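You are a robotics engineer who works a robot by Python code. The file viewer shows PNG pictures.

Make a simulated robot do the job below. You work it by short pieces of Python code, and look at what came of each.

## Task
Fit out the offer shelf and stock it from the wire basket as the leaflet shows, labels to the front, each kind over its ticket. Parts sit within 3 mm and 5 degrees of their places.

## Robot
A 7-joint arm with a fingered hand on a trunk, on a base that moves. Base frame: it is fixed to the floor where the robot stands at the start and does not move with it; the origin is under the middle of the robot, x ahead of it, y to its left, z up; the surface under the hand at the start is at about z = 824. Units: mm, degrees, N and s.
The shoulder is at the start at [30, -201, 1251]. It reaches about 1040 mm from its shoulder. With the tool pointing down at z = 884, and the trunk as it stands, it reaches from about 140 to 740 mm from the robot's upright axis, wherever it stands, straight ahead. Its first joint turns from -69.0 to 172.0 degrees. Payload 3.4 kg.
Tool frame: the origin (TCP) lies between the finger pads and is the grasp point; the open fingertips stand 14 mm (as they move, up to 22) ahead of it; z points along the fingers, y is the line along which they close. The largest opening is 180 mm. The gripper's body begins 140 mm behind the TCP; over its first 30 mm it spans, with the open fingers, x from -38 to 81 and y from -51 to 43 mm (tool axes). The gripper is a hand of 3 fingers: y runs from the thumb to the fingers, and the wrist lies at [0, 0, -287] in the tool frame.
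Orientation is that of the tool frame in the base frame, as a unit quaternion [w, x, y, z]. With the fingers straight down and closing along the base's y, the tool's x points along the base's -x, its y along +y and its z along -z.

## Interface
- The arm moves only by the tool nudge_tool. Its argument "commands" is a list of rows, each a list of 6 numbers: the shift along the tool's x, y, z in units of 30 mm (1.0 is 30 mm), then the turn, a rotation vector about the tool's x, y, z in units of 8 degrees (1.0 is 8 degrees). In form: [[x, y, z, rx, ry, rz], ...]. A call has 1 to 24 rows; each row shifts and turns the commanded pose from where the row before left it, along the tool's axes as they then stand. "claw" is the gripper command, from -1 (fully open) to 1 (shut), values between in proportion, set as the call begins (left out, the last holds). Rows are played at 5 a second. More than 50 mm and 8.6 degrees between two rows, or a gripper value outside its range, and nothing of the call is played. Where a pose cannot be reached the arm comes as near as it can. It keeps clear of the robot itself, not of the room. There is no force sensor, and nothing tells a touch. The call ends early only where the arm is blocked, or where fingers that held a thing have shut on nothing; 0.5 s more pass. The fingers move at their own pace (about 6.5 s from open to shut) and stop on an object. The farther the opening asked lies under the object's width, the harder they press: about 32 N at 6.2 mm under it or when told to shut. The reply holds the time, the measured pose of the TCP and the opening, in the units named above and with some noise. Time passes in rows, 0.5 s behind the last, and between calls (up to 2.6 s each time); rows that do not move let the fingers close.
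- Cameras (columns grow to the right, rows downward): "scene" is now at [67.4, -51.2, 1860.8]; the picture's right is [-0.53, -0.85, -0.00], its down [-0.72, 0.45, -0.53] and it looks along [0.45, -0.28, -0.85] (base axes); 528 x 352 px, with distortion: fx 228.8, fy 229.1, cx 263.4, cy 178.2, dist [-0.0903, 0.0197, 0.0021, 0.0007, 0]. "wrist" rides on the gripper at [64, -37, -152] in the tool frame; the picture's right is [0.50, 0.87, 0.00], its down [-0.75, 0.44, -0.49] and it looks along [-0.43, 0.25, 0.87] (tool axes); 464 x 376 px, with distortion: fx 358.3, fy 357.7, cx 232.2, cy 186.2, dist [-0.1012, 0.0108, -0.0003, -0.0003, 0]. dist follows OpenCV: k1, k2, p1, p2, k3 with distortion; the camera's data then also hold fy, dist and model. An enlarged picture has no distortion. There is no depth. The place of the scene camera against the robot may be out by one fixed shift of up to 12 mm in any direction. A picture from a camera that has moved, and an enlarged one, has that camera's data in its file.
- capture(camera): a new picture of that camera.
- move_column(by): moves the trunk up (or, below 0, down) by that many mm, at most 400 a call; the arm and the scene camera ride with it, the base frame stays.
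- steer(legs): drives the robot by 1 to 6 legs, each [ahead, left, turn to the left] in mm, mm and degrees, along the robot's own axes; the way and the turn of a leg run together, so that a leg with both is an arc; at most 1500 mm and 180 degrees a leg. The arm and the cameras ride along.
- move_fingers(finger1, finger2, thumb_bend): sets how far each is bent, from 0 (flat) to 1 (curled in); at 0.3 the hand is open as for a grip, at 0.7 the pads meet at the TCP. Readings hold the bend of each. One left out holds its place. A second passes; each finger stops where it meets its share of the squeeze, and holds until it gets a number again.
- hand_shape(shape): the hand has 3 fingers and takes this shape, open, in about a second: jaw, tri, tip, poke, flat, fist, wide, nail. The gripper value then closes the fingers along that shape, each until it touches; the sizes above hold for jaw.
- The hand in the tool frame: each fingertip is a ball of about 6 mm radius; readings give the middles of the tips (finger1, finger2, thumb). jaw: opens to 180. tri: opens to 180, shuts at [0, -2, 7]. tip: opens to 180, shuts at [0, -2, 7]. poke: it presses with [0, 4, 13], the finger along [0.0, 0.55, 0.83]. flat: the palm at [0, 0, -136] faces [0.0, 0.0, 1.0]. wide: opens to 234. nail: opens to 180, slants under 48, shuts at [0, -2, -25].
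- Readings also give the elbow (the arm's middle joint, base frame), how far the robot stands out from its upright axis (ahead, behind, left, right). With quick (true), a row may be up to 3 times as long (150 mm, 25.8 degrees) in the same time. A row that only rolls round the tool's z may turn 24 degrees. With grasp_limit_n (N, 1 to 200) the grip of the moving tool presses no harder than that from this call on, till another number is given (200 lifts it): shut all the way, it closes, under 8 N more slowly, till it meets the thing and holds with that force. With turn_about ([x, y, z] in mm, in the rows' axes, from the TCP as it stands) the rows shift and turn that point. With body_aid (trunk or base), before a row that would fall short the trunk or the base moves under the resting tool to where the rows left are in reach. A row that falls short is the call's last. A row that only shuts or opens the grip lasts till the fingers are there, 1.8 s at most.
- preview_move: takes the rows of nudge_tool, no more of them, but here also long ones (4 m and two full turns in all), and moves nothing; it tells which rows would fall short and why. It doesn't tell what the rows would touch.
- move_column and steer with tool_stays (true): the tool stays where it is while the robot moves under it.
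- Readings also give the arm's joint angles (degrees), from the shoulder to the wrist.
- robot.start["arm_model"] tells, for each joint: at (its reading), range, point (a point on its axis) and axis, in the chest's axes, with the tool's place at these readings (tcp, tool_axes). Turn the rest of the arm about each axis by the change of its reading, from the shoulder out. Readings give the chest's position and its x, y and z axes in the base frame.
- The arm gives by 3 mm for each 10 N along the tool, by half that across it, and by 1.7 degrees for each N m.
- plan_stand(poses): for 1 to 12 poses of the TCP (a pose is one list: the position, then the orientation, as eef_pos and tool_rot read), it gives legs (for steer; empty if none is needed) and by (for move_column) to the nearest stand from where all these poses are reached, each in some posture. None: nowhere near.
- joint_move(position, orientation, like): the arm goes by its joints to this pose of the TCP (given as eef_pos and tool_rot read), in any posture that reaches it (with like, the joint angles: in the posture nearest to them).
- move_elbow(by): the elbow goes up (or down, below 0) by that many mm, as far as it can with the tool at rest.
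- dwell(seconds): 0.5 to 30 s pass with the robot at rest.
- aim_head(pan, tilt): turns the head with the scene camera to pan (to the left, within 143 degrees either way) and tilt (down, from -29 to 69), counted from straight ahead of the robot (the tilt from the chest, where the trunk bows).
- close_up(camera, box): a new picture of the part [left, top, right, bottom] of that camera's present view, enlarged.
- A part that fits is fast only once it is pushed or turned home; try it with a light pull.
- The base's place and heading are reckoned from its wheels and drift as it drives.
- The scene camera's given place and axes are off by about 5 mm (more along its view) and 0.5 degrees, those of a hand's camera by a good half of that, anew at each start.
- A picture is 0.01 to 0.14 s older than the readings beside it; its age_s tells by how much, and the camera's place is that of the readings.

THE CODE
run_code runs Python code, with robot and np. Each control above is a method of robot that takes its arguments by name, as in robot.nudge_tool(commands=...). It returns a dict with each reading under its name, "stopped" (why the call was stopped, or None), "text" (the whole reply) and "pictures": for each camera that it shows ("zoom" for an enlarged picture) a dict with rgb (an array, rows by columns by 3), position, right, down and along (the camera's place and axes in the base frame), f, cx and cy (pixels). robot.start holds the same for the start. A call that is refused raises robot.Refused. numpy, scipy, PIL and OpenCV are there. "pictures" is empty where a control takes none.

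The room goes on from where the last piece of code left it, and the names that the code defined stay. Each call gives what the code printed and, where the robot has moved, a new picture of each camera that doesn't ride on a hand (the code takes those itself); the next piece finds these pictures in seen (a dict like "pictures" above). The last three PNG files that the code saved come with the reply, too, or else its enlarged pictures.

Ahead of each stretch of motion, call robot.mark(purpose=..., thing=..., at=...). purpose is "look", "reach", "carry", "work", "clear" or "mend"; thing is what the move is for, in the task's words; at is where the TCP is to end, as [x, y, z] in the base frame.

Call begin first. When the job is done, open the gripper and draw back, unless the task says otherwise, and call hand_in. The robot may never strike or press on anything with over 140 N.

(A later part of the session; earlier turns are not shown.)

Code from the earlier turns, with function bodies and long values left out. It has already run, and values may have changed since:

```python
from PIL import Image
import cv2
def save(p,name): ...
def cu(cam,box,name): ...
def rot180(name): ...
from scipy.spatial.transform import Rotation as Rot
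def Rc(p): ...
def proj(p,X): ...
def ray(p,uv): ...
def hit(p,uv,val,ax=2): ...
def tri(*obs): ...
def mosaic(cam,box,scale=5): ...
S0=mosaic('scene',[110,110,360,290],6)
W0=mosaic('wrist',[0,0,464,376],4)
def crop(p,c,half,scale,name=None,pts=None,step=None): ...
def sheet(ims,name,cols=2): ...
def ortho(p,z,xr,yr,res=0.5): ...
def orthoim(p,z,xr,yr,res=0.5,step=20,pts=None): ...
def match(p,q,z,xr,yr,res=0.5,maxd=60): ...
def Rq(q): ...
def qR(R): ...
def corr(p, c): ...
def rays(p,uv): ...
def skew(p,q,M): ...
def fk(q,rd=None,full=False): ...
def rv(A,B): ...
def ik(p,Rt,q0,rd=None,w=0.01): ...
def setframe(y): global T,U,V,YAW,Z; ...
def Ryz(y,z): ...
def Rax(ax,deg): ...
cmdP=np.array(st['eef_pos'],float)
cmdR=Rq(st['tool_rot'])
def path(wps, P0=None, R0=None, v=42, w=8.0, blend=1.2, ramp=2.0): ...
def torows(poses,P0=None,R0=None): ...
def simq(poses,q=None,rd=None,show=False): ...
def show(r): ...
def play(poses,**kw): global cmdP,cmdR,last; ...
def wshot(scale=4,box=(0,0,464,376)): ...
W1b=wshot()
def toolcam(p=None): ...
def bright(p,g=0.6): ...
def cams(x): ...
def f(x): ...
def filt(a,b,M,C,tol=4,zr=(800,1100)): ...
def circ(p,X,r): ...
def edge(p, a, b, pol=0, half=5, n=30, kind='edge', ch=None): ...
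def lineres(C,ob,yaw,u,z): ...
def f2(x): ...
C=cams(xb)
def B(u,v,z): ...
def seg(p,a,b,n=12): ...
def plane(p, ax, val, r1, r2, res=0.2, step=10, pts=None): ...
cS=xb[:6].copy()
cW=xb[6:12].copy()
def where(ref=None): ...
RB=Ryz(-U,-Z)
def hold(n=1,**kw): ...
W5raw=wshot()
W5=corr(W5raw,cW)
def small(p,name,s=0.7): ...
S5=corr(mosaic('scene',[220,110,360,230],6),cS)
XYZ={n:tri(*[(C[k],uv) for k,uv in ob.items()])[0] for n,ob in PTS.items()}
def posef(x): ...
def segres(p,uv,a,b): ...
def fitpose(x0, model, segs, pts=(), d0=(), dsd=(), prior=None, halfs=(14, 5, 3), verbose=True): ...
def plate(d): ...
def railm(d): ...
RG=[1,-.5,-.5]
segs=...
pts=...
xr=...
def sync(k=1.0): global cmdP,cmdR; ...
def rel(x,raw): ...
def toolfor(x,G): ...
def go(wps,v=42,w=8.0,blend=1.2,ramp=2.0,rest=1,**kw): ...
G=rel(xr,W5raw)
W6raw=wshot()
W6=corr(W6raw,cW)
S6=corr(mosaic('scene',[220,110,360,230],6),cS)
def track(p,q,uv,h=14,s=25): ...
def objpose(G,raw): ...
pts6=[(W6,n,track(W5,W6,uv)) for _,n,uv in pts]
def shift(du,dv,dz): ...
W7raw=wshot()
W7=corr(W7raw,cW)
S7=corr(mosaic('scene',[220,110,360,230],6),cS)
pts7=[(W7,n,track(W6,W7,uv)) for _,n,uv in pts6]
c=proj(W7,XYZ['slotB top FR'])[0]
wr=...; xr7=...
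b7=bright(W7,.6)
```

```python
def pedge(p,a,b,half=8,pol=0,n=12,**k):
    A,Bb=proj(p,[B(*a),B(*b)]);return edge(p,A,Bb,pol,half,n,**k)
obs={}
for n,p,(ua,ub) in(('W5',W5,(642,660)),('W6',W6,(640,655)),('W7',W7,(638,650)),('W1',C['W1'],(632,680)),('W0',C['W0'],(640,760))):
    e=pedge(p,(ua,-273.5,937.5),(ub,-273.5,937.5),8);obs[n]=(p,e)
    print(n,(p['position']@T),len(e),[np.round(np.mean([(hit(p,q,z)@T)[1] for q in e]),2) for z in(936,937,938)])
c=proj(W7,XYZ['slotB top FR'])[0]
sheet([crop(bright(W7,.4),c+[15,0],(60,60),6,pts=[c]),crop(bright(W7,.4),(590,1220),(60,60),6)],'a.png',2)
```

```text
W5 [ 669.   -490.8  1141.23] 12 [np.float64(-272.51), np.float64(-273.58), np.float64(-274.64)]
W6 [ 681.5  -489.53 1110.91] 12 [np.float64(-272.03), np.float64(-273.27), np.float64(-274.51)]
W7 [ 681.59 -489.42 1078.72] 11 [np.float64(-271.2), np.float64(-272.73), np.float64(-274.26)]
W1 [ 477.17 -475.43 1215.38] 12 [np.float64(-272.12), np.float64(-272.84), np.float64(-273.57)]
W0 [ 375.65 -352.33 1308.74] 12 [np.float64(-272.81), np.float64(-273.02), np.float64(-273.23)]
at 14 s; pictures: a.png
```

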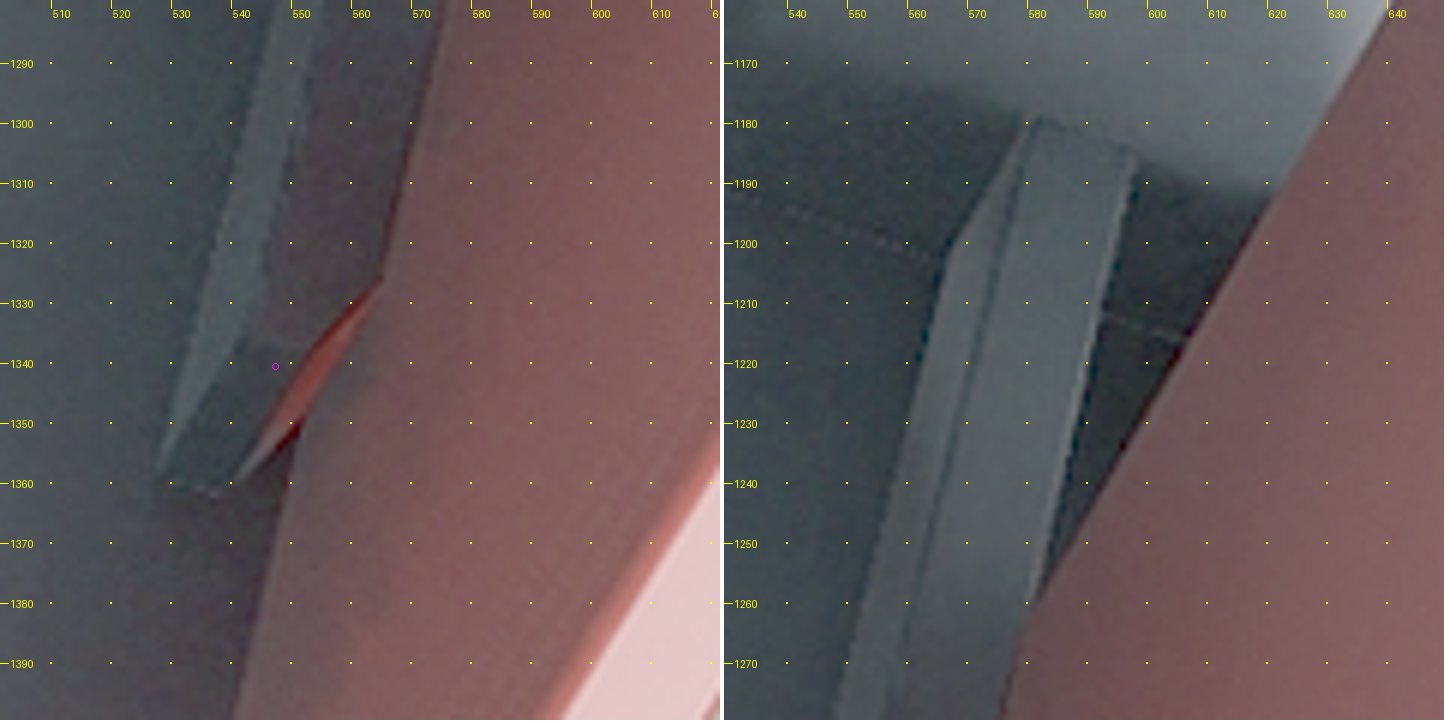

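```python
G=rel(xr7,W7raw)
cmdP=cmdP+B(-.8,-.55,.5)
tp=toolfor([632.0,-431.4,942.5,-0.2,0,.13],G)
robot.mark(purpose='mend',thing='red front rail',at=tp[0].tolist())
r=go([(shift(0,-.3,10),None),tp],v=5,w=1.2,blend=0.5,ramp=1)
where()
def railfit(prevW,prevpts,x0=None):
    raw=wshot();Wn=corr(raw,cW);Sn=corr(mosaic('scene',[220,110,360,230],6),cS)
    pn=[(Wn,n,track(prevW,Wn,uv,s=30)) for _,n,uv in prevpts[:4]];print(np.array([np.array(a[2])-b[2] for a,b in zip(pn,prevpts)]).T)
    print('rigid',objpose(G,raw))
    x,w=fitpose(objpose(G,raw) if x0 is None else x0,railm,[(Wn,)+s[1:] for s in segs[:4]]+[(Sn,'bLt','bRt',.75,.97,RG,2),(Sn,'bLt','bRt',.03,.25,RG,2),(Sn,'fLd','fRd',.06,.94,RG,2)],pn,xr[6:],[.1]*5,halfs=(16,8,3),prior=[5,5,5,3,1,2])
    print({k:(w[k]@T).round(1).tolist() for k in w if k[0]=='f'})
    sheet([crop(bright(Wn,.6),(620,1300),(195,250),1.5),crop(bright(Sn,.7),(370,340),(195,125),3)],'a.png',2)
    return raw,Wn,Sn,pn,x
W8raw,W8,S8,pts8,xr8=railfit(W7,pts7)
```

```text
t 15.7 stop None pos [ 586.3 -490.   930.5] err [ 0.63 -0.16 -3.64] rot err(tool) [-0.34 -0.46 -0.17] width 3.2
  bend [0.7, 0.7, 0.69] tips [[2.9, 5.1, 7.0], [-3.4, 4.5, 6.7], [0.0, -4.6, 4.6]] q [-58.1, 131.2, 25.3, 64.2, -55.2, 69.5, 2.3] elbow [271.3, -481.1, 1356.7] base [0.1, -2.1, 0.2] chest [15.1, -9.8, 1250.8]
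TCP uvz [ 631.26 -429.81  929.83] minus cmd [-0.48 -1.03 -4.31] rot vs ref [-0.39 -0.38 -0.16]
cam in tool [  64.68  -36.05 -151.25] [0. 0. 0.] [[0.4996, 0.8662, -0.0015], [-0.755, 0.4348, -0.491], [-0.4246, 0.2465, 0.8712]]
[[ -3.28  -3.71 -13.94 -17.11]
 [  0.78  -1.64  -7.78  -5.3 ]]
rigid [ 631.58 -432.49  938.17    0.19    0.4     0.23]
pose [ 632.01 -432.64  935.75    2.95    0.34    0.23] dims [311.71   4.08  46.6    8.94  -5.44] sd [0.09 0.07 0.22 0.2  0.15 0.06]
   [('fLt-fRt', 12, [0.4, 0.3]), ('fLt-fRt', 12, [-0.2, -0.0]), ('bLd-bRd', 12, [-0.0, -0.0]), ('bLd-bRd', 12, [-0.5, 0.2]), ('bLt-bRt', 12, [-0.7, -0.5]), ('bLt-bRt', 12, [-2.0, -1.5]), ('fLd-fRd', 12, [-1.8, -0.5])] [[0.1, 0.9], [-0.3, 0.4], [0.7, -0.9], [-0.6, -0.1]]
{'fLt': [629.4, -277.0, 943.8], 'fLd': [629.1, -274.6, 897.2], 'fRt': [630.6, -588.3, 927.7], 'fRd': [630.3, -585.9, 881.2]}
at 16 s; pictures: scene
```

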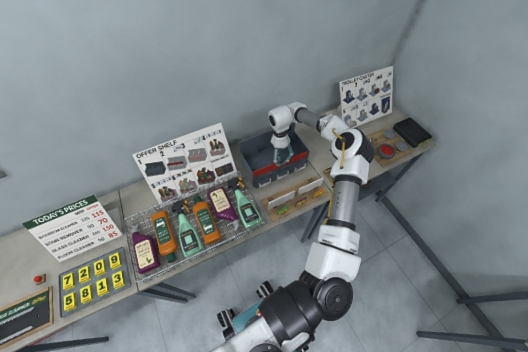

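```python
G=rel(xr8,W8raw)
robot.mark(purpose='mend',thing='red front rail',at=shift(0,0,4.5).tolist())
r=go([(shift(0,0,4.5),None)],v=2,ramp=1)
where()
W9raw,W9,S9,pts9,xr9=railfit(W8,pts8)
print(proj(S9,XYZ['side top FL']),track(S5,S9,(199.15,400.64),h=5,s=5))
```

```text
t 16.9 stop None pos [ 587.5 -490.   931. ] err [ 1.83 -0.16 -7.64] rot err(tool) [-0.42 -0.38 -0.17] width 3.2
  bend [0.7, 0.7, 0.69] tips [[2.9, 5.1, 7.0], [-3.4, 4.5, 6.7], [0.0, -4.6, 4.6]] q [-57.6, 131.2, 25.1, 64.7, -55.4, 69.6, 2.7] elbow [272.4, -478.7, 1358.7] base [0.0, -2.1, 0.2] chest [16.1, -11.3, 1251.3]
TCP uvz [ 631.18 -428.36  929.66] minus cmd [-0.56  0.41 -8.98] rot vs ref [-0.31 -0.3  -0.02]
cam in tool [  63.43  -34.24 -150.65] [0. 0. 0.] [[0.4976, 0.8674, 0.0011], [-0.7559, 0.4343, -0.4898], [-0.4254, 0.243, 0.8718]]
[[-0.6  -0.79 -2.95 -3.22]
 [-3.69 -3.71 -1.94 -1.16]]
rigid [ 631.91 -431.19  935.59    2.86    0.24    0.1 ]
pose [ 632.08 -431.16  934.94    2.78    0.09    0.16] dims [311.71   4.09  46.6    8.93  -5.47] sd [0.1  0.07 0.25 0.21 0.15 0.06]
   [('fLt-fRt', 12, [0.9, 0.2]), ('fLt-fRt', 12, [-0.3, -0.2]), ('bLd-bRd', 12, [0.2, 0.2]), ('bLd-bRd', 12, [-0.5, 0.2]), ('bLt-bRt', 12, [-1.2, -0.7]), ('bLt-bRt', 12, [-2.0, -1.8]), ('fLd-fRd', 12, [-1.8, -0.7])] [[0.1, 1.0], [-0.3, 0.7], [0.6, -0.6], [-0.7, -0.4]]
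{'fLt': [629.6, -275.5, 942.5], 'fLd': [629.5, -273.2, 896.0], 'fRt': [630.5, -586.8, 927.4], 'fRd': [630.4, -584.6, 880.8]}
[[197.62 402.28]] (np.float64(197.2852605521679), np.float64(402.38106711149214))
at 17 s; pictures: scene
```

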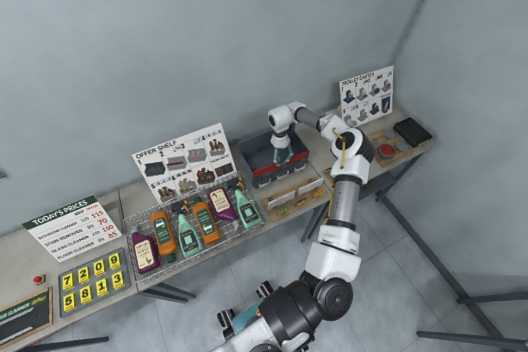

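View /workdir/runs/start0/a.png

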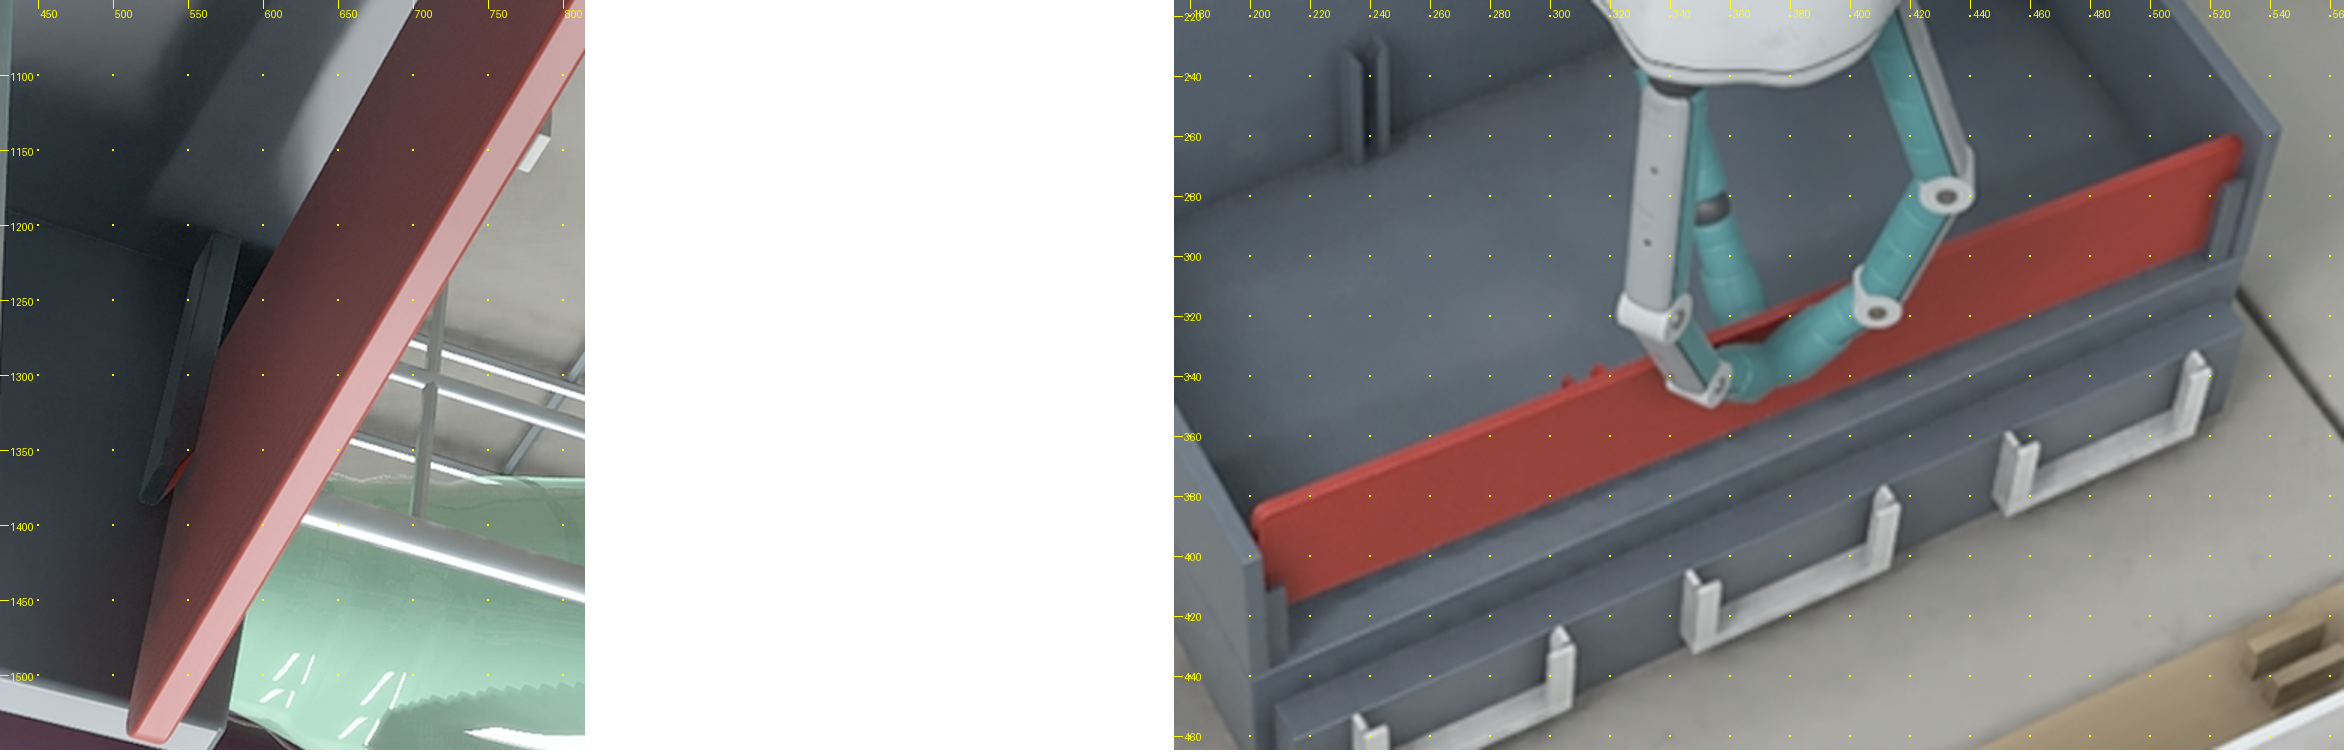

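```python
robot.mark(purpose='mend',thing='red front rail',at=B(630.8,-316,936).tolist())
r=go([(shift(0,0,-9),None)],v=6,ramp=1,rest=0)
r=hold(1,claw=0.68)
r=go([(B(631,-425,953),None),(B(631,-320,962),RB),(B(630.8,-316,936),RB,14)],v=28,blend=0.8,ramp=1.5)
where(RB)
W10=corr(wshot(3),cW);small(bright(W10,.7),'a.png',0.6)
```

```text
t 17.7 stop None pos [ 586.7 -490.1  930.1] err [ 1.03 -0.26  0.46] rot err(tool) [-0.09 -0.23 -0.16] width 3.5
  bend [0.7, 0.7, 0.69] tips [[2.9, 5.1, 7.0], [-3.4, 4.5, 6.7], [0.0, -4.6, 4.6]] q [-58.0, 131.3, 25.1, 64.5, -55.3, 69.2, 2.6] elbow [272.4, -483.0, 1357.0] base [0.1, -2.1, 0.2] chest [15.1, -10.5, 1251.9]
t 19.2 stop None pos [ 585.9 -488.8  930.8] err [0.23 1.04 1.16] rot err(tool) [-0.08 -0.08  0.01] width 29.7
  bend [0.63, 0.63, 0.64] tips [[18.0, 11.2, 6.8], [-18.2, 10.6, 7.4], [0.5, -19.5, 6.5]] q [-58.3, 131.4, 25.2, 64.1, -55.0, 69.3, 2.3] elbow [273.0, -479.2, 1356.6] base [0.0, -2.1, 0.2] chest [14.1, -5.7, 1251.2]
t 21.3 stop None pos [ 596.9 -376.5  936.7] err [0.88 1.03 0.7 ] rot err(tool) [ 0.16 -0.01 -0.15] width 30.5
  bend [0.63, 0.63, 0.63] tips [[18.0, 11.2, 6.8], [-18.2, 10.6, 7.4], [-0.1, -21.1, 7.6]] q [-55.7, 134.4, 27.9, 76.7, -56.4, 62.1, 15.7] elbow [280.6, -464.2, 1378.6] base [0.0, -2.1, 0.2] chest [13.2, -7.4, 1252.2]
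TCP uvz [ 631.01 -314.21  936.25] minus cmd [0.21 1.79 0.25] rot vs ref [ 0.08 -0.01 -0.27]
cam in tool [  63.24  -36.76 -151.51] [0. 0. 0.] [[0.5017, 0.865, -0.0012], [-0.7532, 0.4363, -0.4922], [-0.4253, 0.2479, 0.8706]]
at 21 s; pictures: scene, a.png
```

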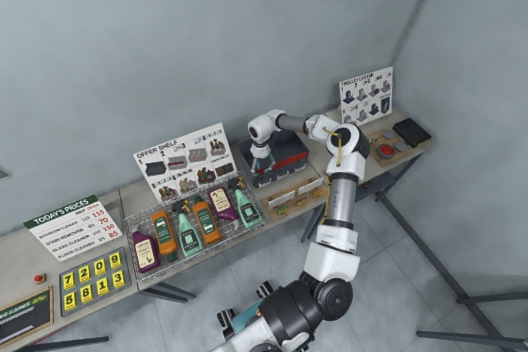

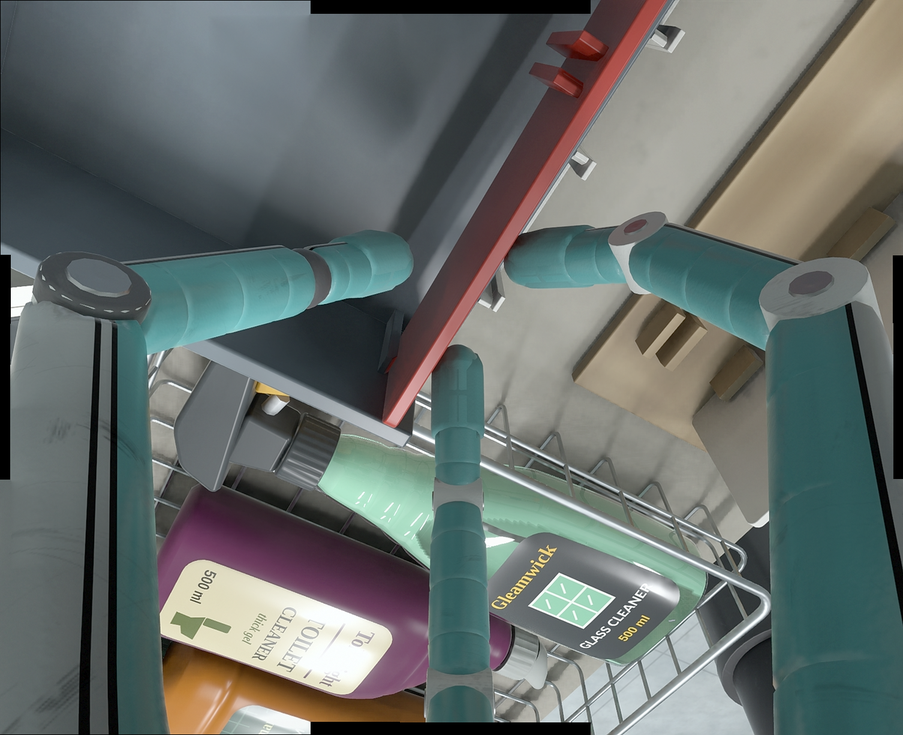

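```python
robot.mark(purpose='mend',thing='red front rail',at=shift(0,0,-17).tolist())
r=hold(1,claw=1)
r=go([(shift(0,0.3,-20),None)],v=4,ramp=1)
where(RB)
W11raw=wshot(4);W11=corr(W11raw,cW);S11=corr(mosaic('scene',[220,110,360,230],6),cS)
pp=lambda p:np.r_[seg(p,(629.9,-275,924.2),(630.4,-586.5,924.2)),seg(p,(633.9,-275,924.2),(634.4,-586.5,924.2))]
sheet([crop(bright(W11,.6),(1100,500),(450,500),.75,pts=pp(W11)),crop(bright(S11,.7),(370,340),(195,125),3,pts=pp(S11))],'a.png',1)
```

```text
t 24.3 stop None pos [ 596.9 -376.   935.9] err [ 0.88  1.53 -0.1 ] rot err(tool) [ 0.    0.   -0.23] width 6.7
  bend [0.71, 0.7, 0.69] tips [[2.0, 4.8, 6.0], [-4.7, 5.3, 4.7], [0.4, -4.3, 4.6]] q [-55.8, 134.5, 27.9, 76.7, -56.3, 62.1, 15.7] elbow [277.9, -462.3, 1375.6] base [0.0, -2.1, 0.2] chest [14.2, -7.3, 1251.5]
t 25.9 stop None pos [ 597.3 -376.2  933.8] err [ 1.25  1.03 17.8 ] rot err(tool) [ 0.65 -0.03 -0.23] width 7.8
  bend [0.71, 0.7, 0.69] tips [[2.0, 6.3, 5.5], [-4.5, 6.1, 3.9], [-0.7, -4.5, 4.3]] q [-56.8, 134.8, 28.0, 75.9, -56.0, 61.2, 15.4] elbow [284.1, -465.2, 1376.4] base [0.0, -2.1, 0.2] chest [9.1, -6.3, 1252.3]
TCP uvz [ 631.32 -313.81  932.94] minus cmd [ 0.52  1.89 16.94] rot vs ref [ 0.51  0.03 -0.32]
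cam in tool [  63.03  -36.84 -151.13] [0. 0. 0.] [[0.5014, 0.8653, -0.0027], [-0.754, 0.4354, -0.4918], [-0.4245, 0.2486, 0.8706]]
at 26 s; pictures: scene, a.png
```

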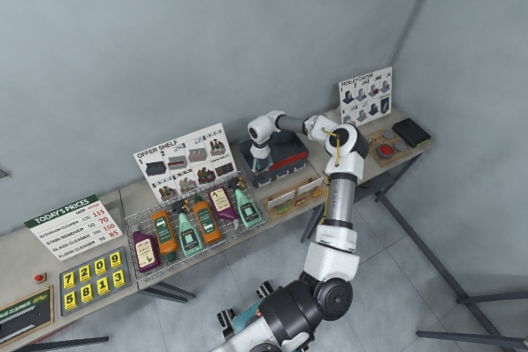

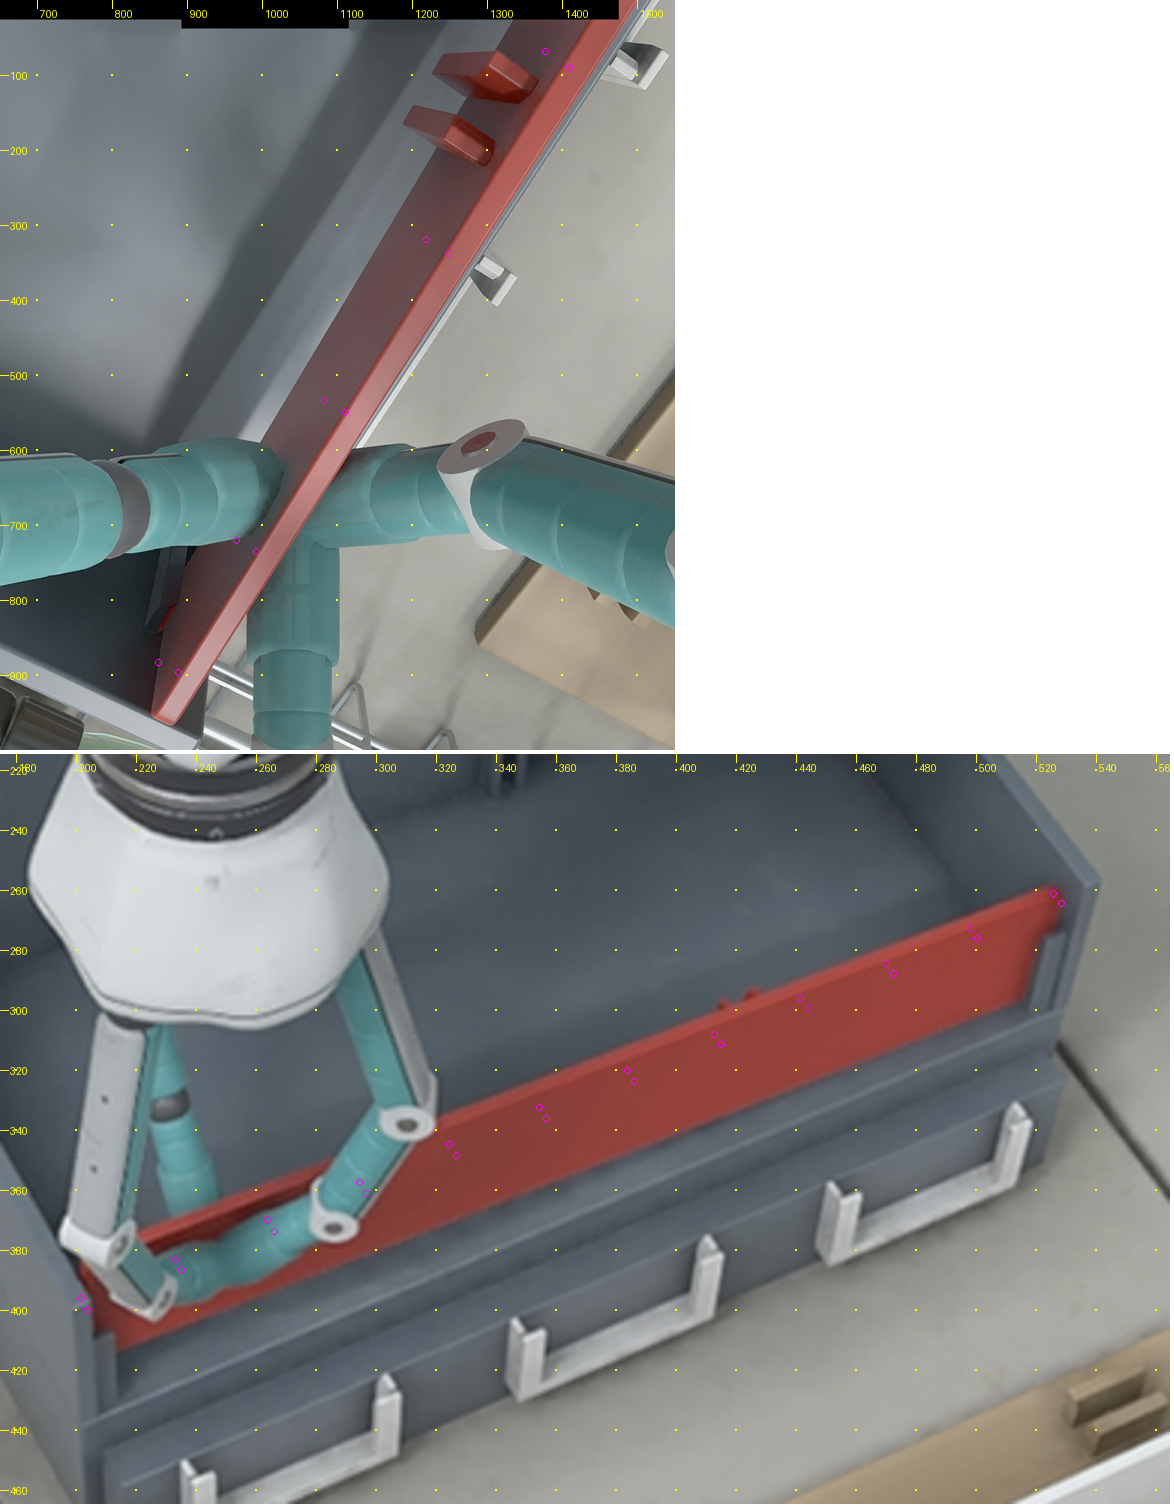

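```python
where(RB)
W12raw=wshot(4);W12=corr(W12raw,cW);S12=corr(mosaic('scene',[220,110,360,230],6),cS)
for n,s in(('7',S7),('8',S8),('9',S9),('11',S11),('12',S12)):
    o_=[]
    for va,vb,zz in((-285,-300,895.5),(-375,-420,890.5),(-440,-500,887),(-530,-575,883)):
        e=pedge(s,(629.8,va,zz),(629.8,vb,zz),4,ch=RG);e2=pedge(s,(623.9,va,877.5),(623.9,vb,877.5),3,1,kind='ridge')
        o_.append(np.mean([(hit(dict(s,position=s['position']@T,right=s['right']@T,down=s['down']@T,along=s['along']@T),q,629.8,0))[2] for q in e])-np.mean([(hit(dict(s,position=s['position']@T,right=s['right']@T,down=s['down']@T,along=s['along']@T),q,623.9,0))[2] for q in e2]))
    print(n,np.array(o_))
sheet([crop(bright(W12,.5),(880,830),(110,150),3),crop(bright(W10,.5),(665,610),(82,112),4),crop(bright(W6,.4),(600,1130),(82,112),4)],'a.png',3)
```

```text
TCP uvz [ 631.32 -313.81  932.94] minus cmd [ 0.52  1.89 16.94] rot vs ref [ 0.51  0.03 -0.32]
cam in tool [  63.03  -36.84 -151.13] [0. 0. 0.] [[0.5014, 0.8653, -0.0027], [-0.754, 0.4354, -0.4918], [-0.4245, 0.2486, 0.8706]]
7 [19.41 13.57  9.76  5.48]
8 [19.47 13.6   9.64  5.4 ]
9 [19.45 13.5   9.72  5.48]
11 [19.08 13.39  9.68  5.77]
12 [19.11 13.36  9.76  5.77]
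at 26 s; pictures: a.png
```

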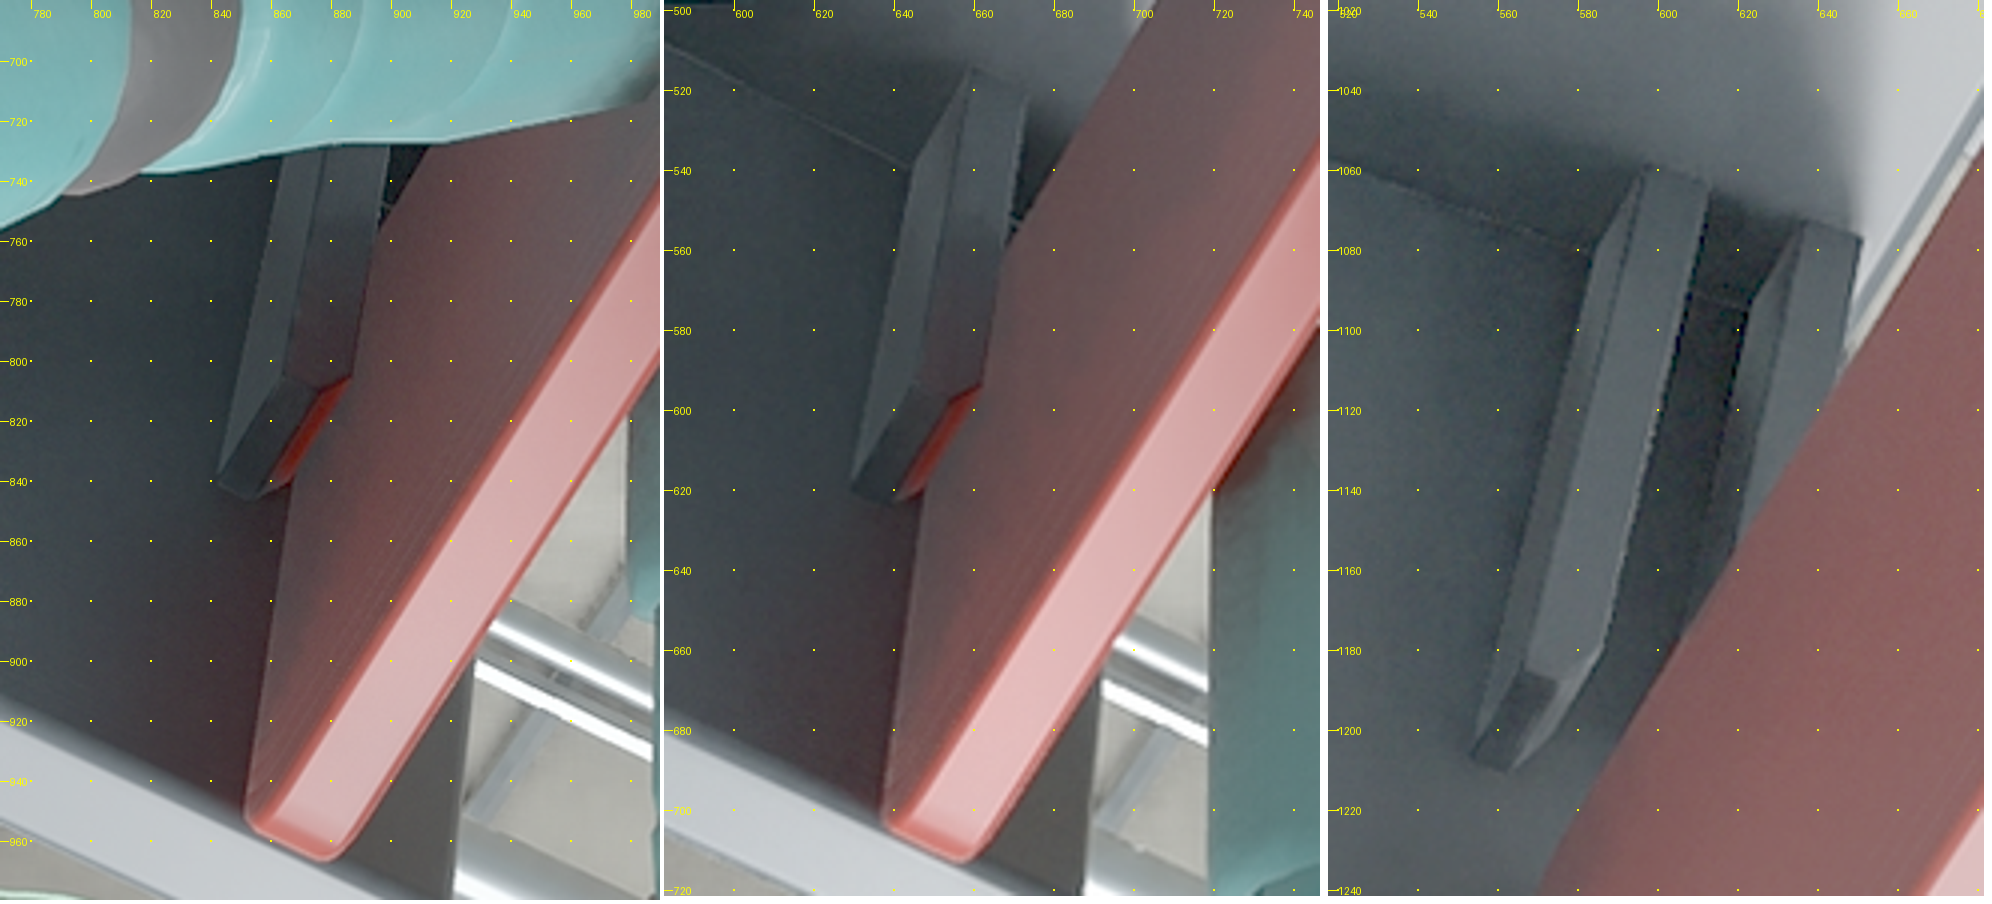

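```python
sheet([crop(W0,(720,1440),(130,110),6,step=1000).rotate(180),crop(bright(W1b,.7),(470,1420),(110,130),6,step=1000).rotate(-90,expand=True),crop(S0,(578,298),(70,58),11,step=1000),crop(W0,(1370,1440),(130,110),6,step=1000).rotate(180)],'a.png',2)
```

```text
at 26 s; pictures: none, as the robot has not moved
```

View /workdir/runs/start0/a.png

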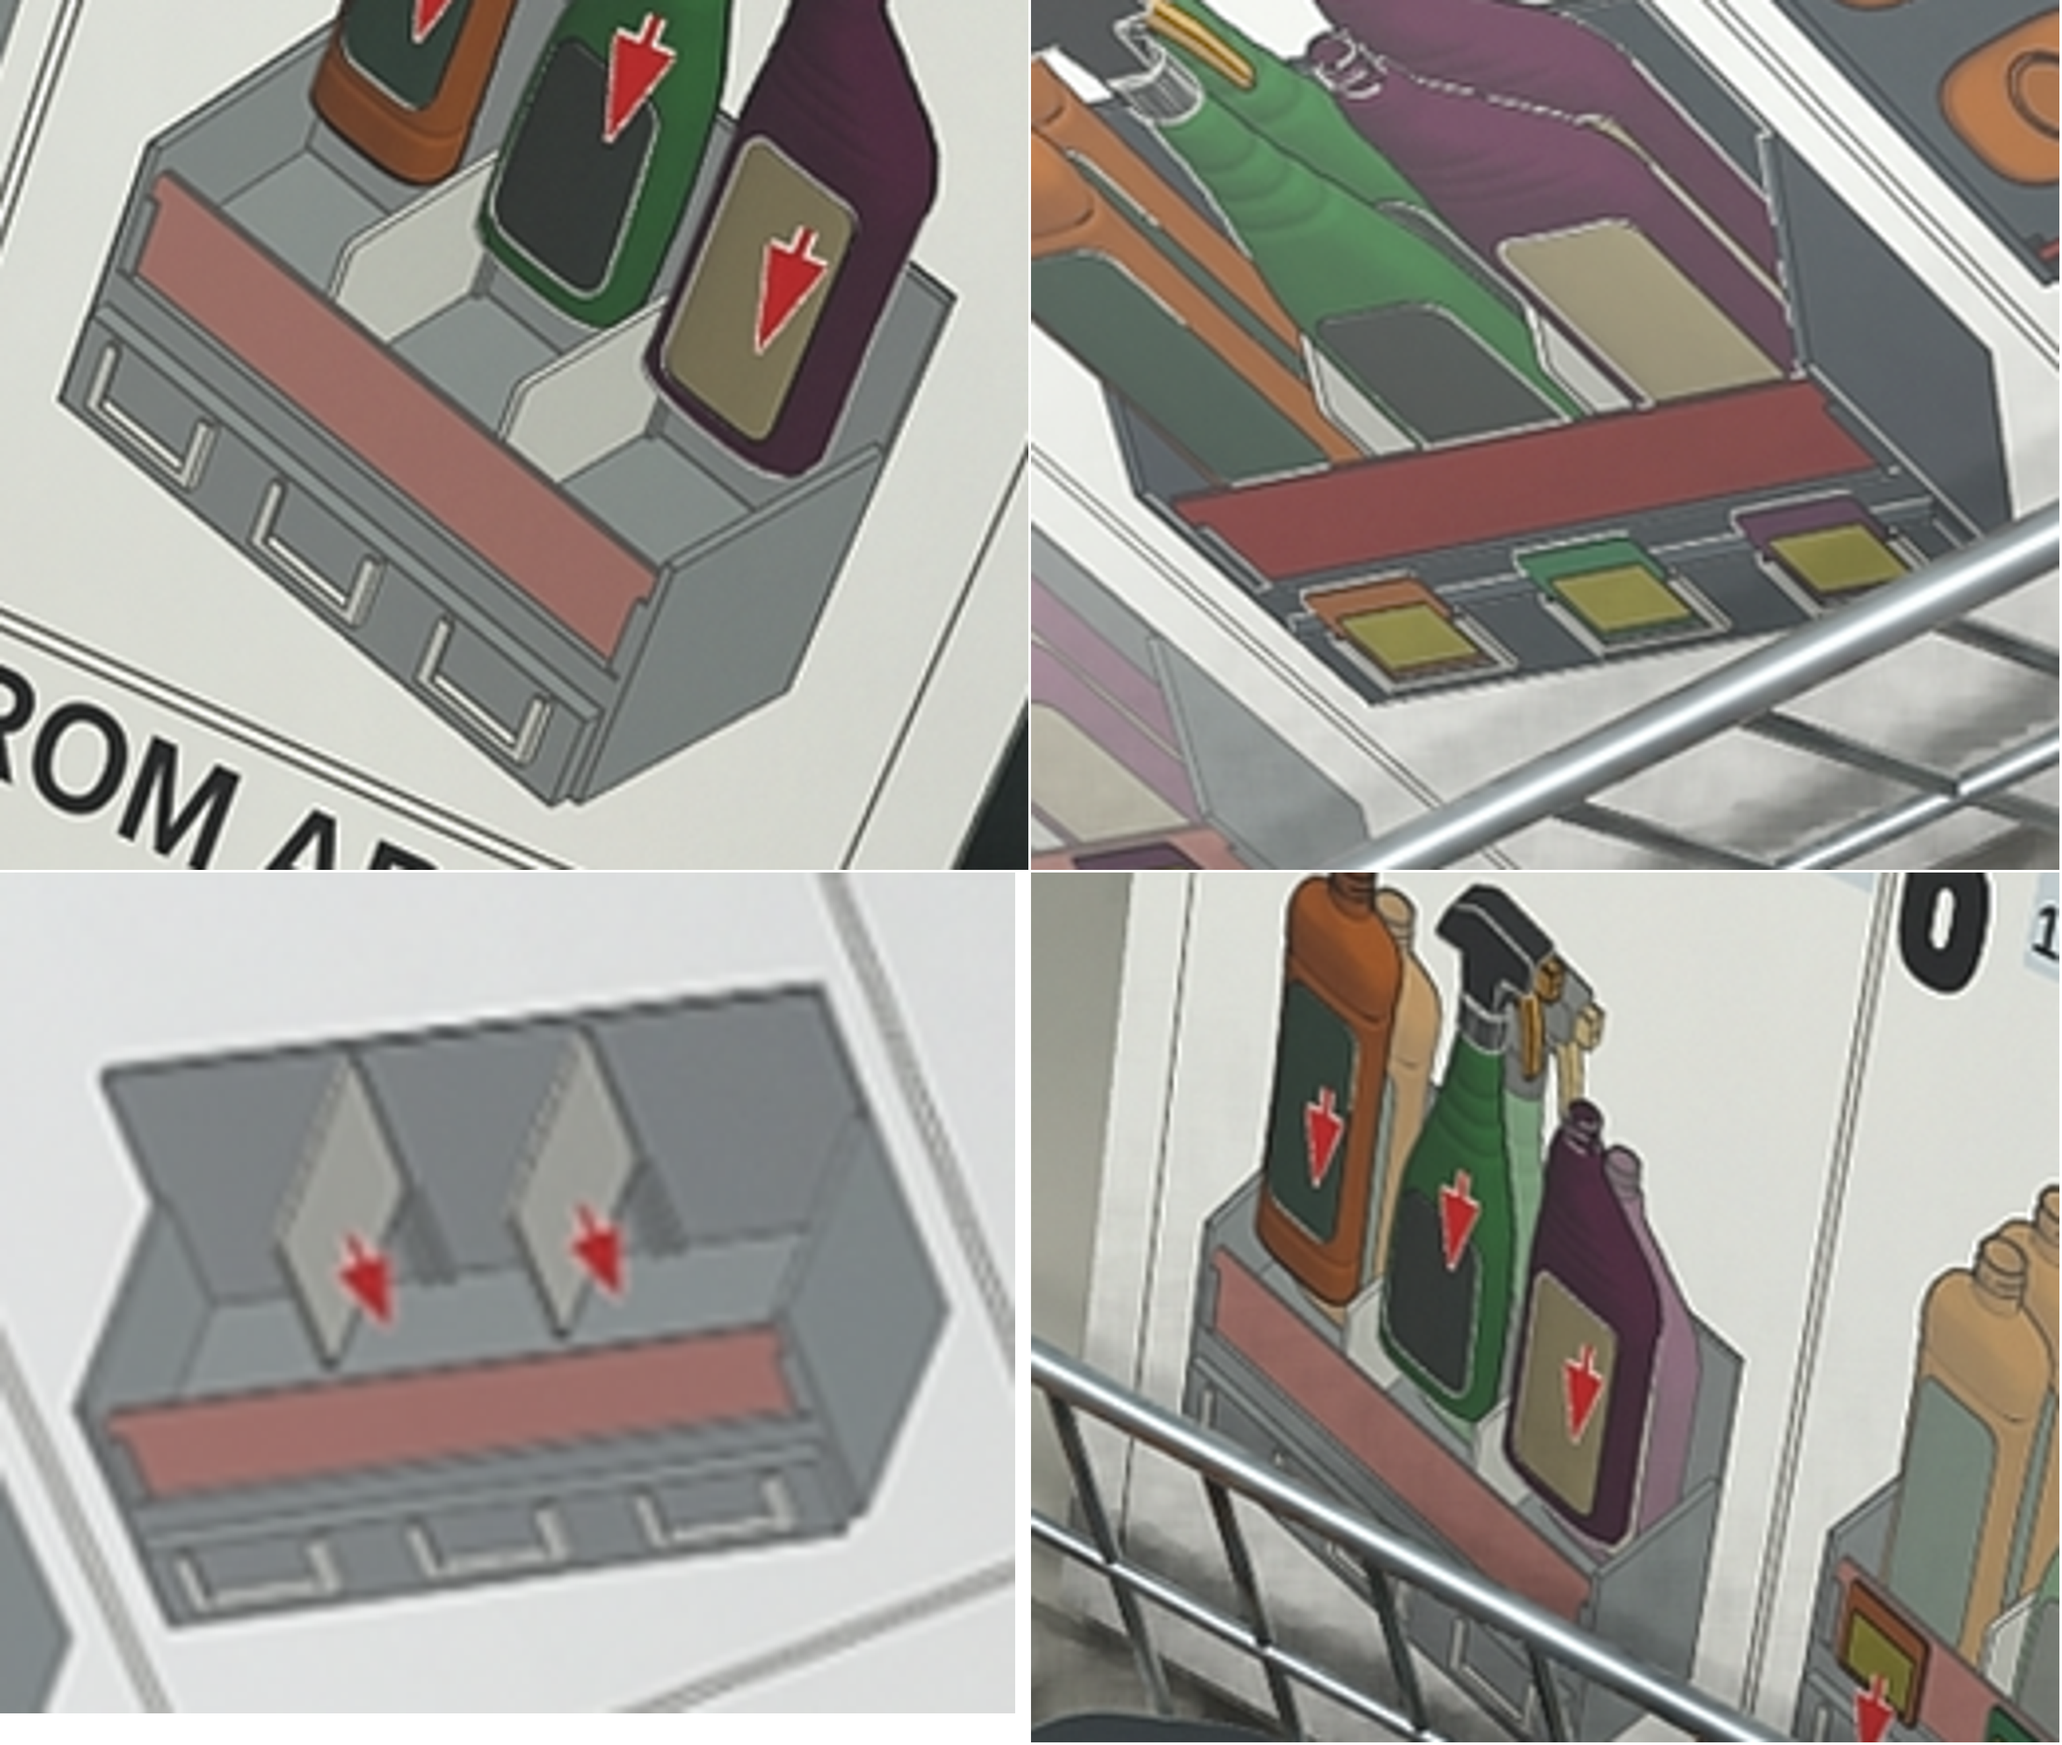

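```python
def inT(s): return dict(s,position=s['position']@T,right=s['right']@T,down=s['down']@T,along=s['along']@T)
def railgap(s):
    o_=[]
    for va,vb in((-285,-300),(-375,-420),(-440,-500),(-530,-575)):
        zs=np.arange(872,915,.1);vs=np.linspace(va,vb,30)
        from scipy.ndimage import map_coordinates,gaussian_filter1d
        g=s['rgb'].astype(float)@np.array(RG);zz=[]
        for v_ in vs:
            q=proj(s,np.c_[np.full(len(zs),629.8),np.full(len(zs),v_),zs]@T.T);zz.append(zs[np.argmax(gaussian_filter1d(map_coordinates(g,[q[:,1],q[:,0]],order=1),10,order=1))])
        e2=pedge(s,(623.9,va,877.5),(623.9,vb,877.5),3,1,kind='ridge')
        o_.append(np.median(zz)-np.mean([hit(inT(s),q,623.9,0)[2] for q in e2]))
    return np.array(o_)
def sshot(box=(220,110,360,230)): return corr(mosaic('scene',list(box),6),cS)
print(railgap(S9),railgap(S12))
r=robot.dwell(seconds=3);last=r;show(r);where(RB)
S13=sshot();print(railgap(S13))
```

```text
[19.46 13.61  9.62  5.51] [19.23 13.42  9.64  5.71]
t 28.9 stop None pos [ 597.5 -376.2  933.8] err [ 1.45  1.03 17.8 ] rot err(tool) [ 0.65 -0.03 -0.23] width 7.8
  bend [0.71, 0.7, 0.69] tips [[2.0, 6.3, 5.5], [-4.5, 6.1, 3.9], [-0.3, -3.6, 4.3]] q [-56.8, 134.9, 28.0, 75.8, -56.0, 61.3, 15.3] elbow [282.6, -462.4, 1371.1] base [0.0, -2.1, 0.2] chest [8.9, -6.5, 1252.1]
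TCP uvz [ 631.45 -313.81  932.87] minus cmd [ 0.65  1.89 16.87] rot vs ref [ 0.45  0.04 -0.33]
[19.1  13.46  9.68  5.53]
at 29 s; pictures: scene, 461_zoom.png, 462_zoom.png, 463_zoom.png
```

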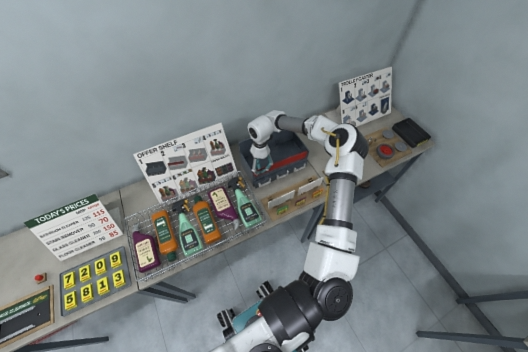

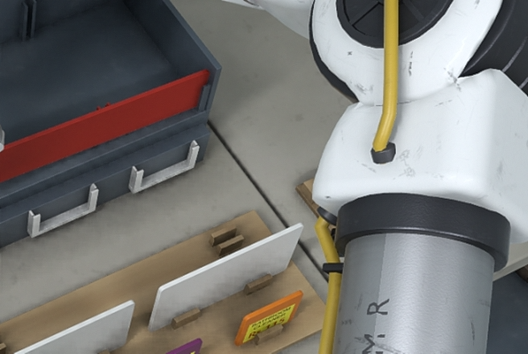

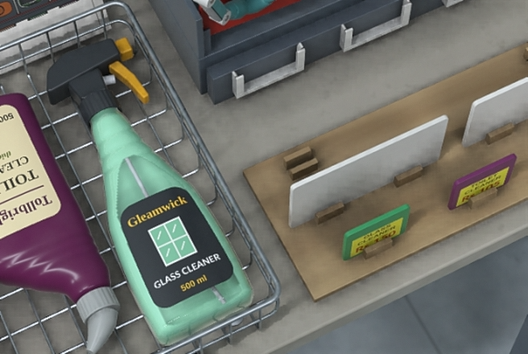

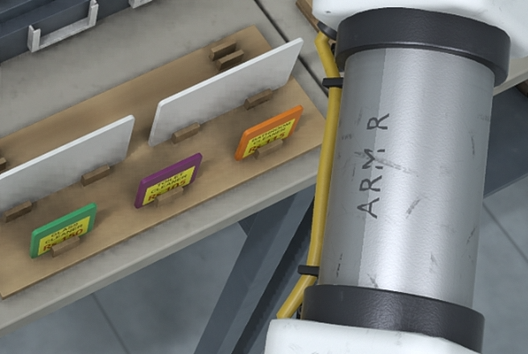

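```python
def blank(): Image.new('RGB',(8,8)).save('n.png')
robot.mark(purpose='mend',thing='red front rail',at=shift(0,-1,11).tolist())
r=go([(shift(0,-7,10),None)],v=3,ramp=1)
where(RB)
S14=sshot();print(railgap(S14));print(proj(S14,XYZ['h2L lip FR']),track(S5,S14,tuple(proj(S5,XYZ['h2L lip FR'])[0]),h=8,s=8))
crop(bright(S14,.7),(370,340),(195,125),2,'a.png')
```

```text
t 30.4 stop None pos [ 597.5 -378.6  934.9] err [2.15 5.6  8.9 ] rot err(tool) [ 0.23 -0.25 -0.47] width 7.3
  bend [0.71, 0.7, 0.69] tips [[0.7, 5.4, 5.9], [-5.1, 5.9, 4.8], [0.6, -5.4, 4.1]] q [-56.4, 134.1, 27.8, 76.0, -55.7, 61.6, 14.4] elbow [283.7, -464.3, 1374.8] base [0.1, -1.9, 0.2] chest [13.3, -1.4, 1251.6]
TCP uvz [ 631.07 -315.21  934.08] minus cmd [0.27 7.49 8.08] rot vs ref [ 0.14 -0.42 -0.42]
[19.15 13.5   9.59  5.65]
[[360.28 408.18]] (np.float64(360.2957499607388), np.float64(407.9971162208807))
at 30 s; pictures: scene, a.png
```

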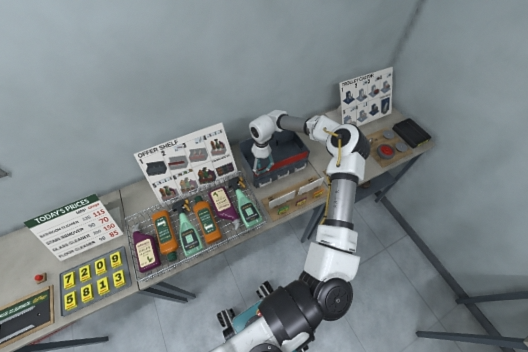

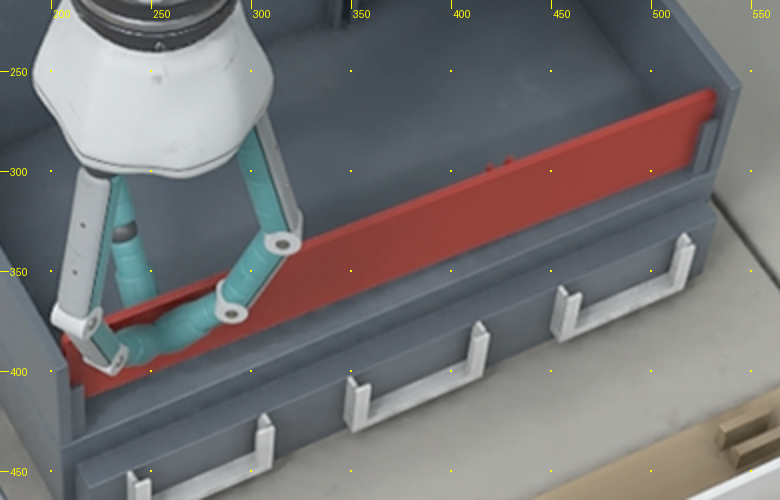

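```python
robot.mark(purpose='mend',thing='red front rail',at=shift(0,6,0).tolist())
def rock(n,amp,dv=0,dz=0):
    ps=[]
    for i in range(n):
        s_=amp*(1 if i%2==0 else -1)
        ps+=[(shift(0.3*s_,dv,dz),cmdR),(shift(s_,dv,dz),cmdR),(shift(s_,dv,dz),cmdR)]
    return ps+[(shift(0,dv,dz),cmdR)]*2
r=play(rock(4,4.5,5,0))
where(RB)
S15=sshot();print(railgap(S15))
crop(bright(S15,.7),(370,340),(195,125),2,'a.png')
```

```text
t 33.4 stop None pos [ 596.2 -376.6  934.1] err [0.35 2.62 8.1 ] rot err(tool) [ 0.24 -0.09 -0.39] width 7.8
  bend [0.71, 0.7, 0.68] tips [[2.1, 4.6, 5.6], [-3.7, 5.0, 5.6], [0.6, -5.4, 4.1]] q [-56.1, 134.7, 27.3, 76.3, -55.7, 61.3, 15.1] elbow [285.7, -465.1, 1374.5] base [0.1, -2.1, 0.2] chest [12.8, -5.1, 1252.3]
TCP uvz [ 631.15 -313.91  934.45] minus cmd [0.35 3.79 8.45] rot vs ref [ 0.23 -0.17 -0.31]
[19.08 13.42  9.58  5.65]
at 33 s; pictures: scene, a.png
```

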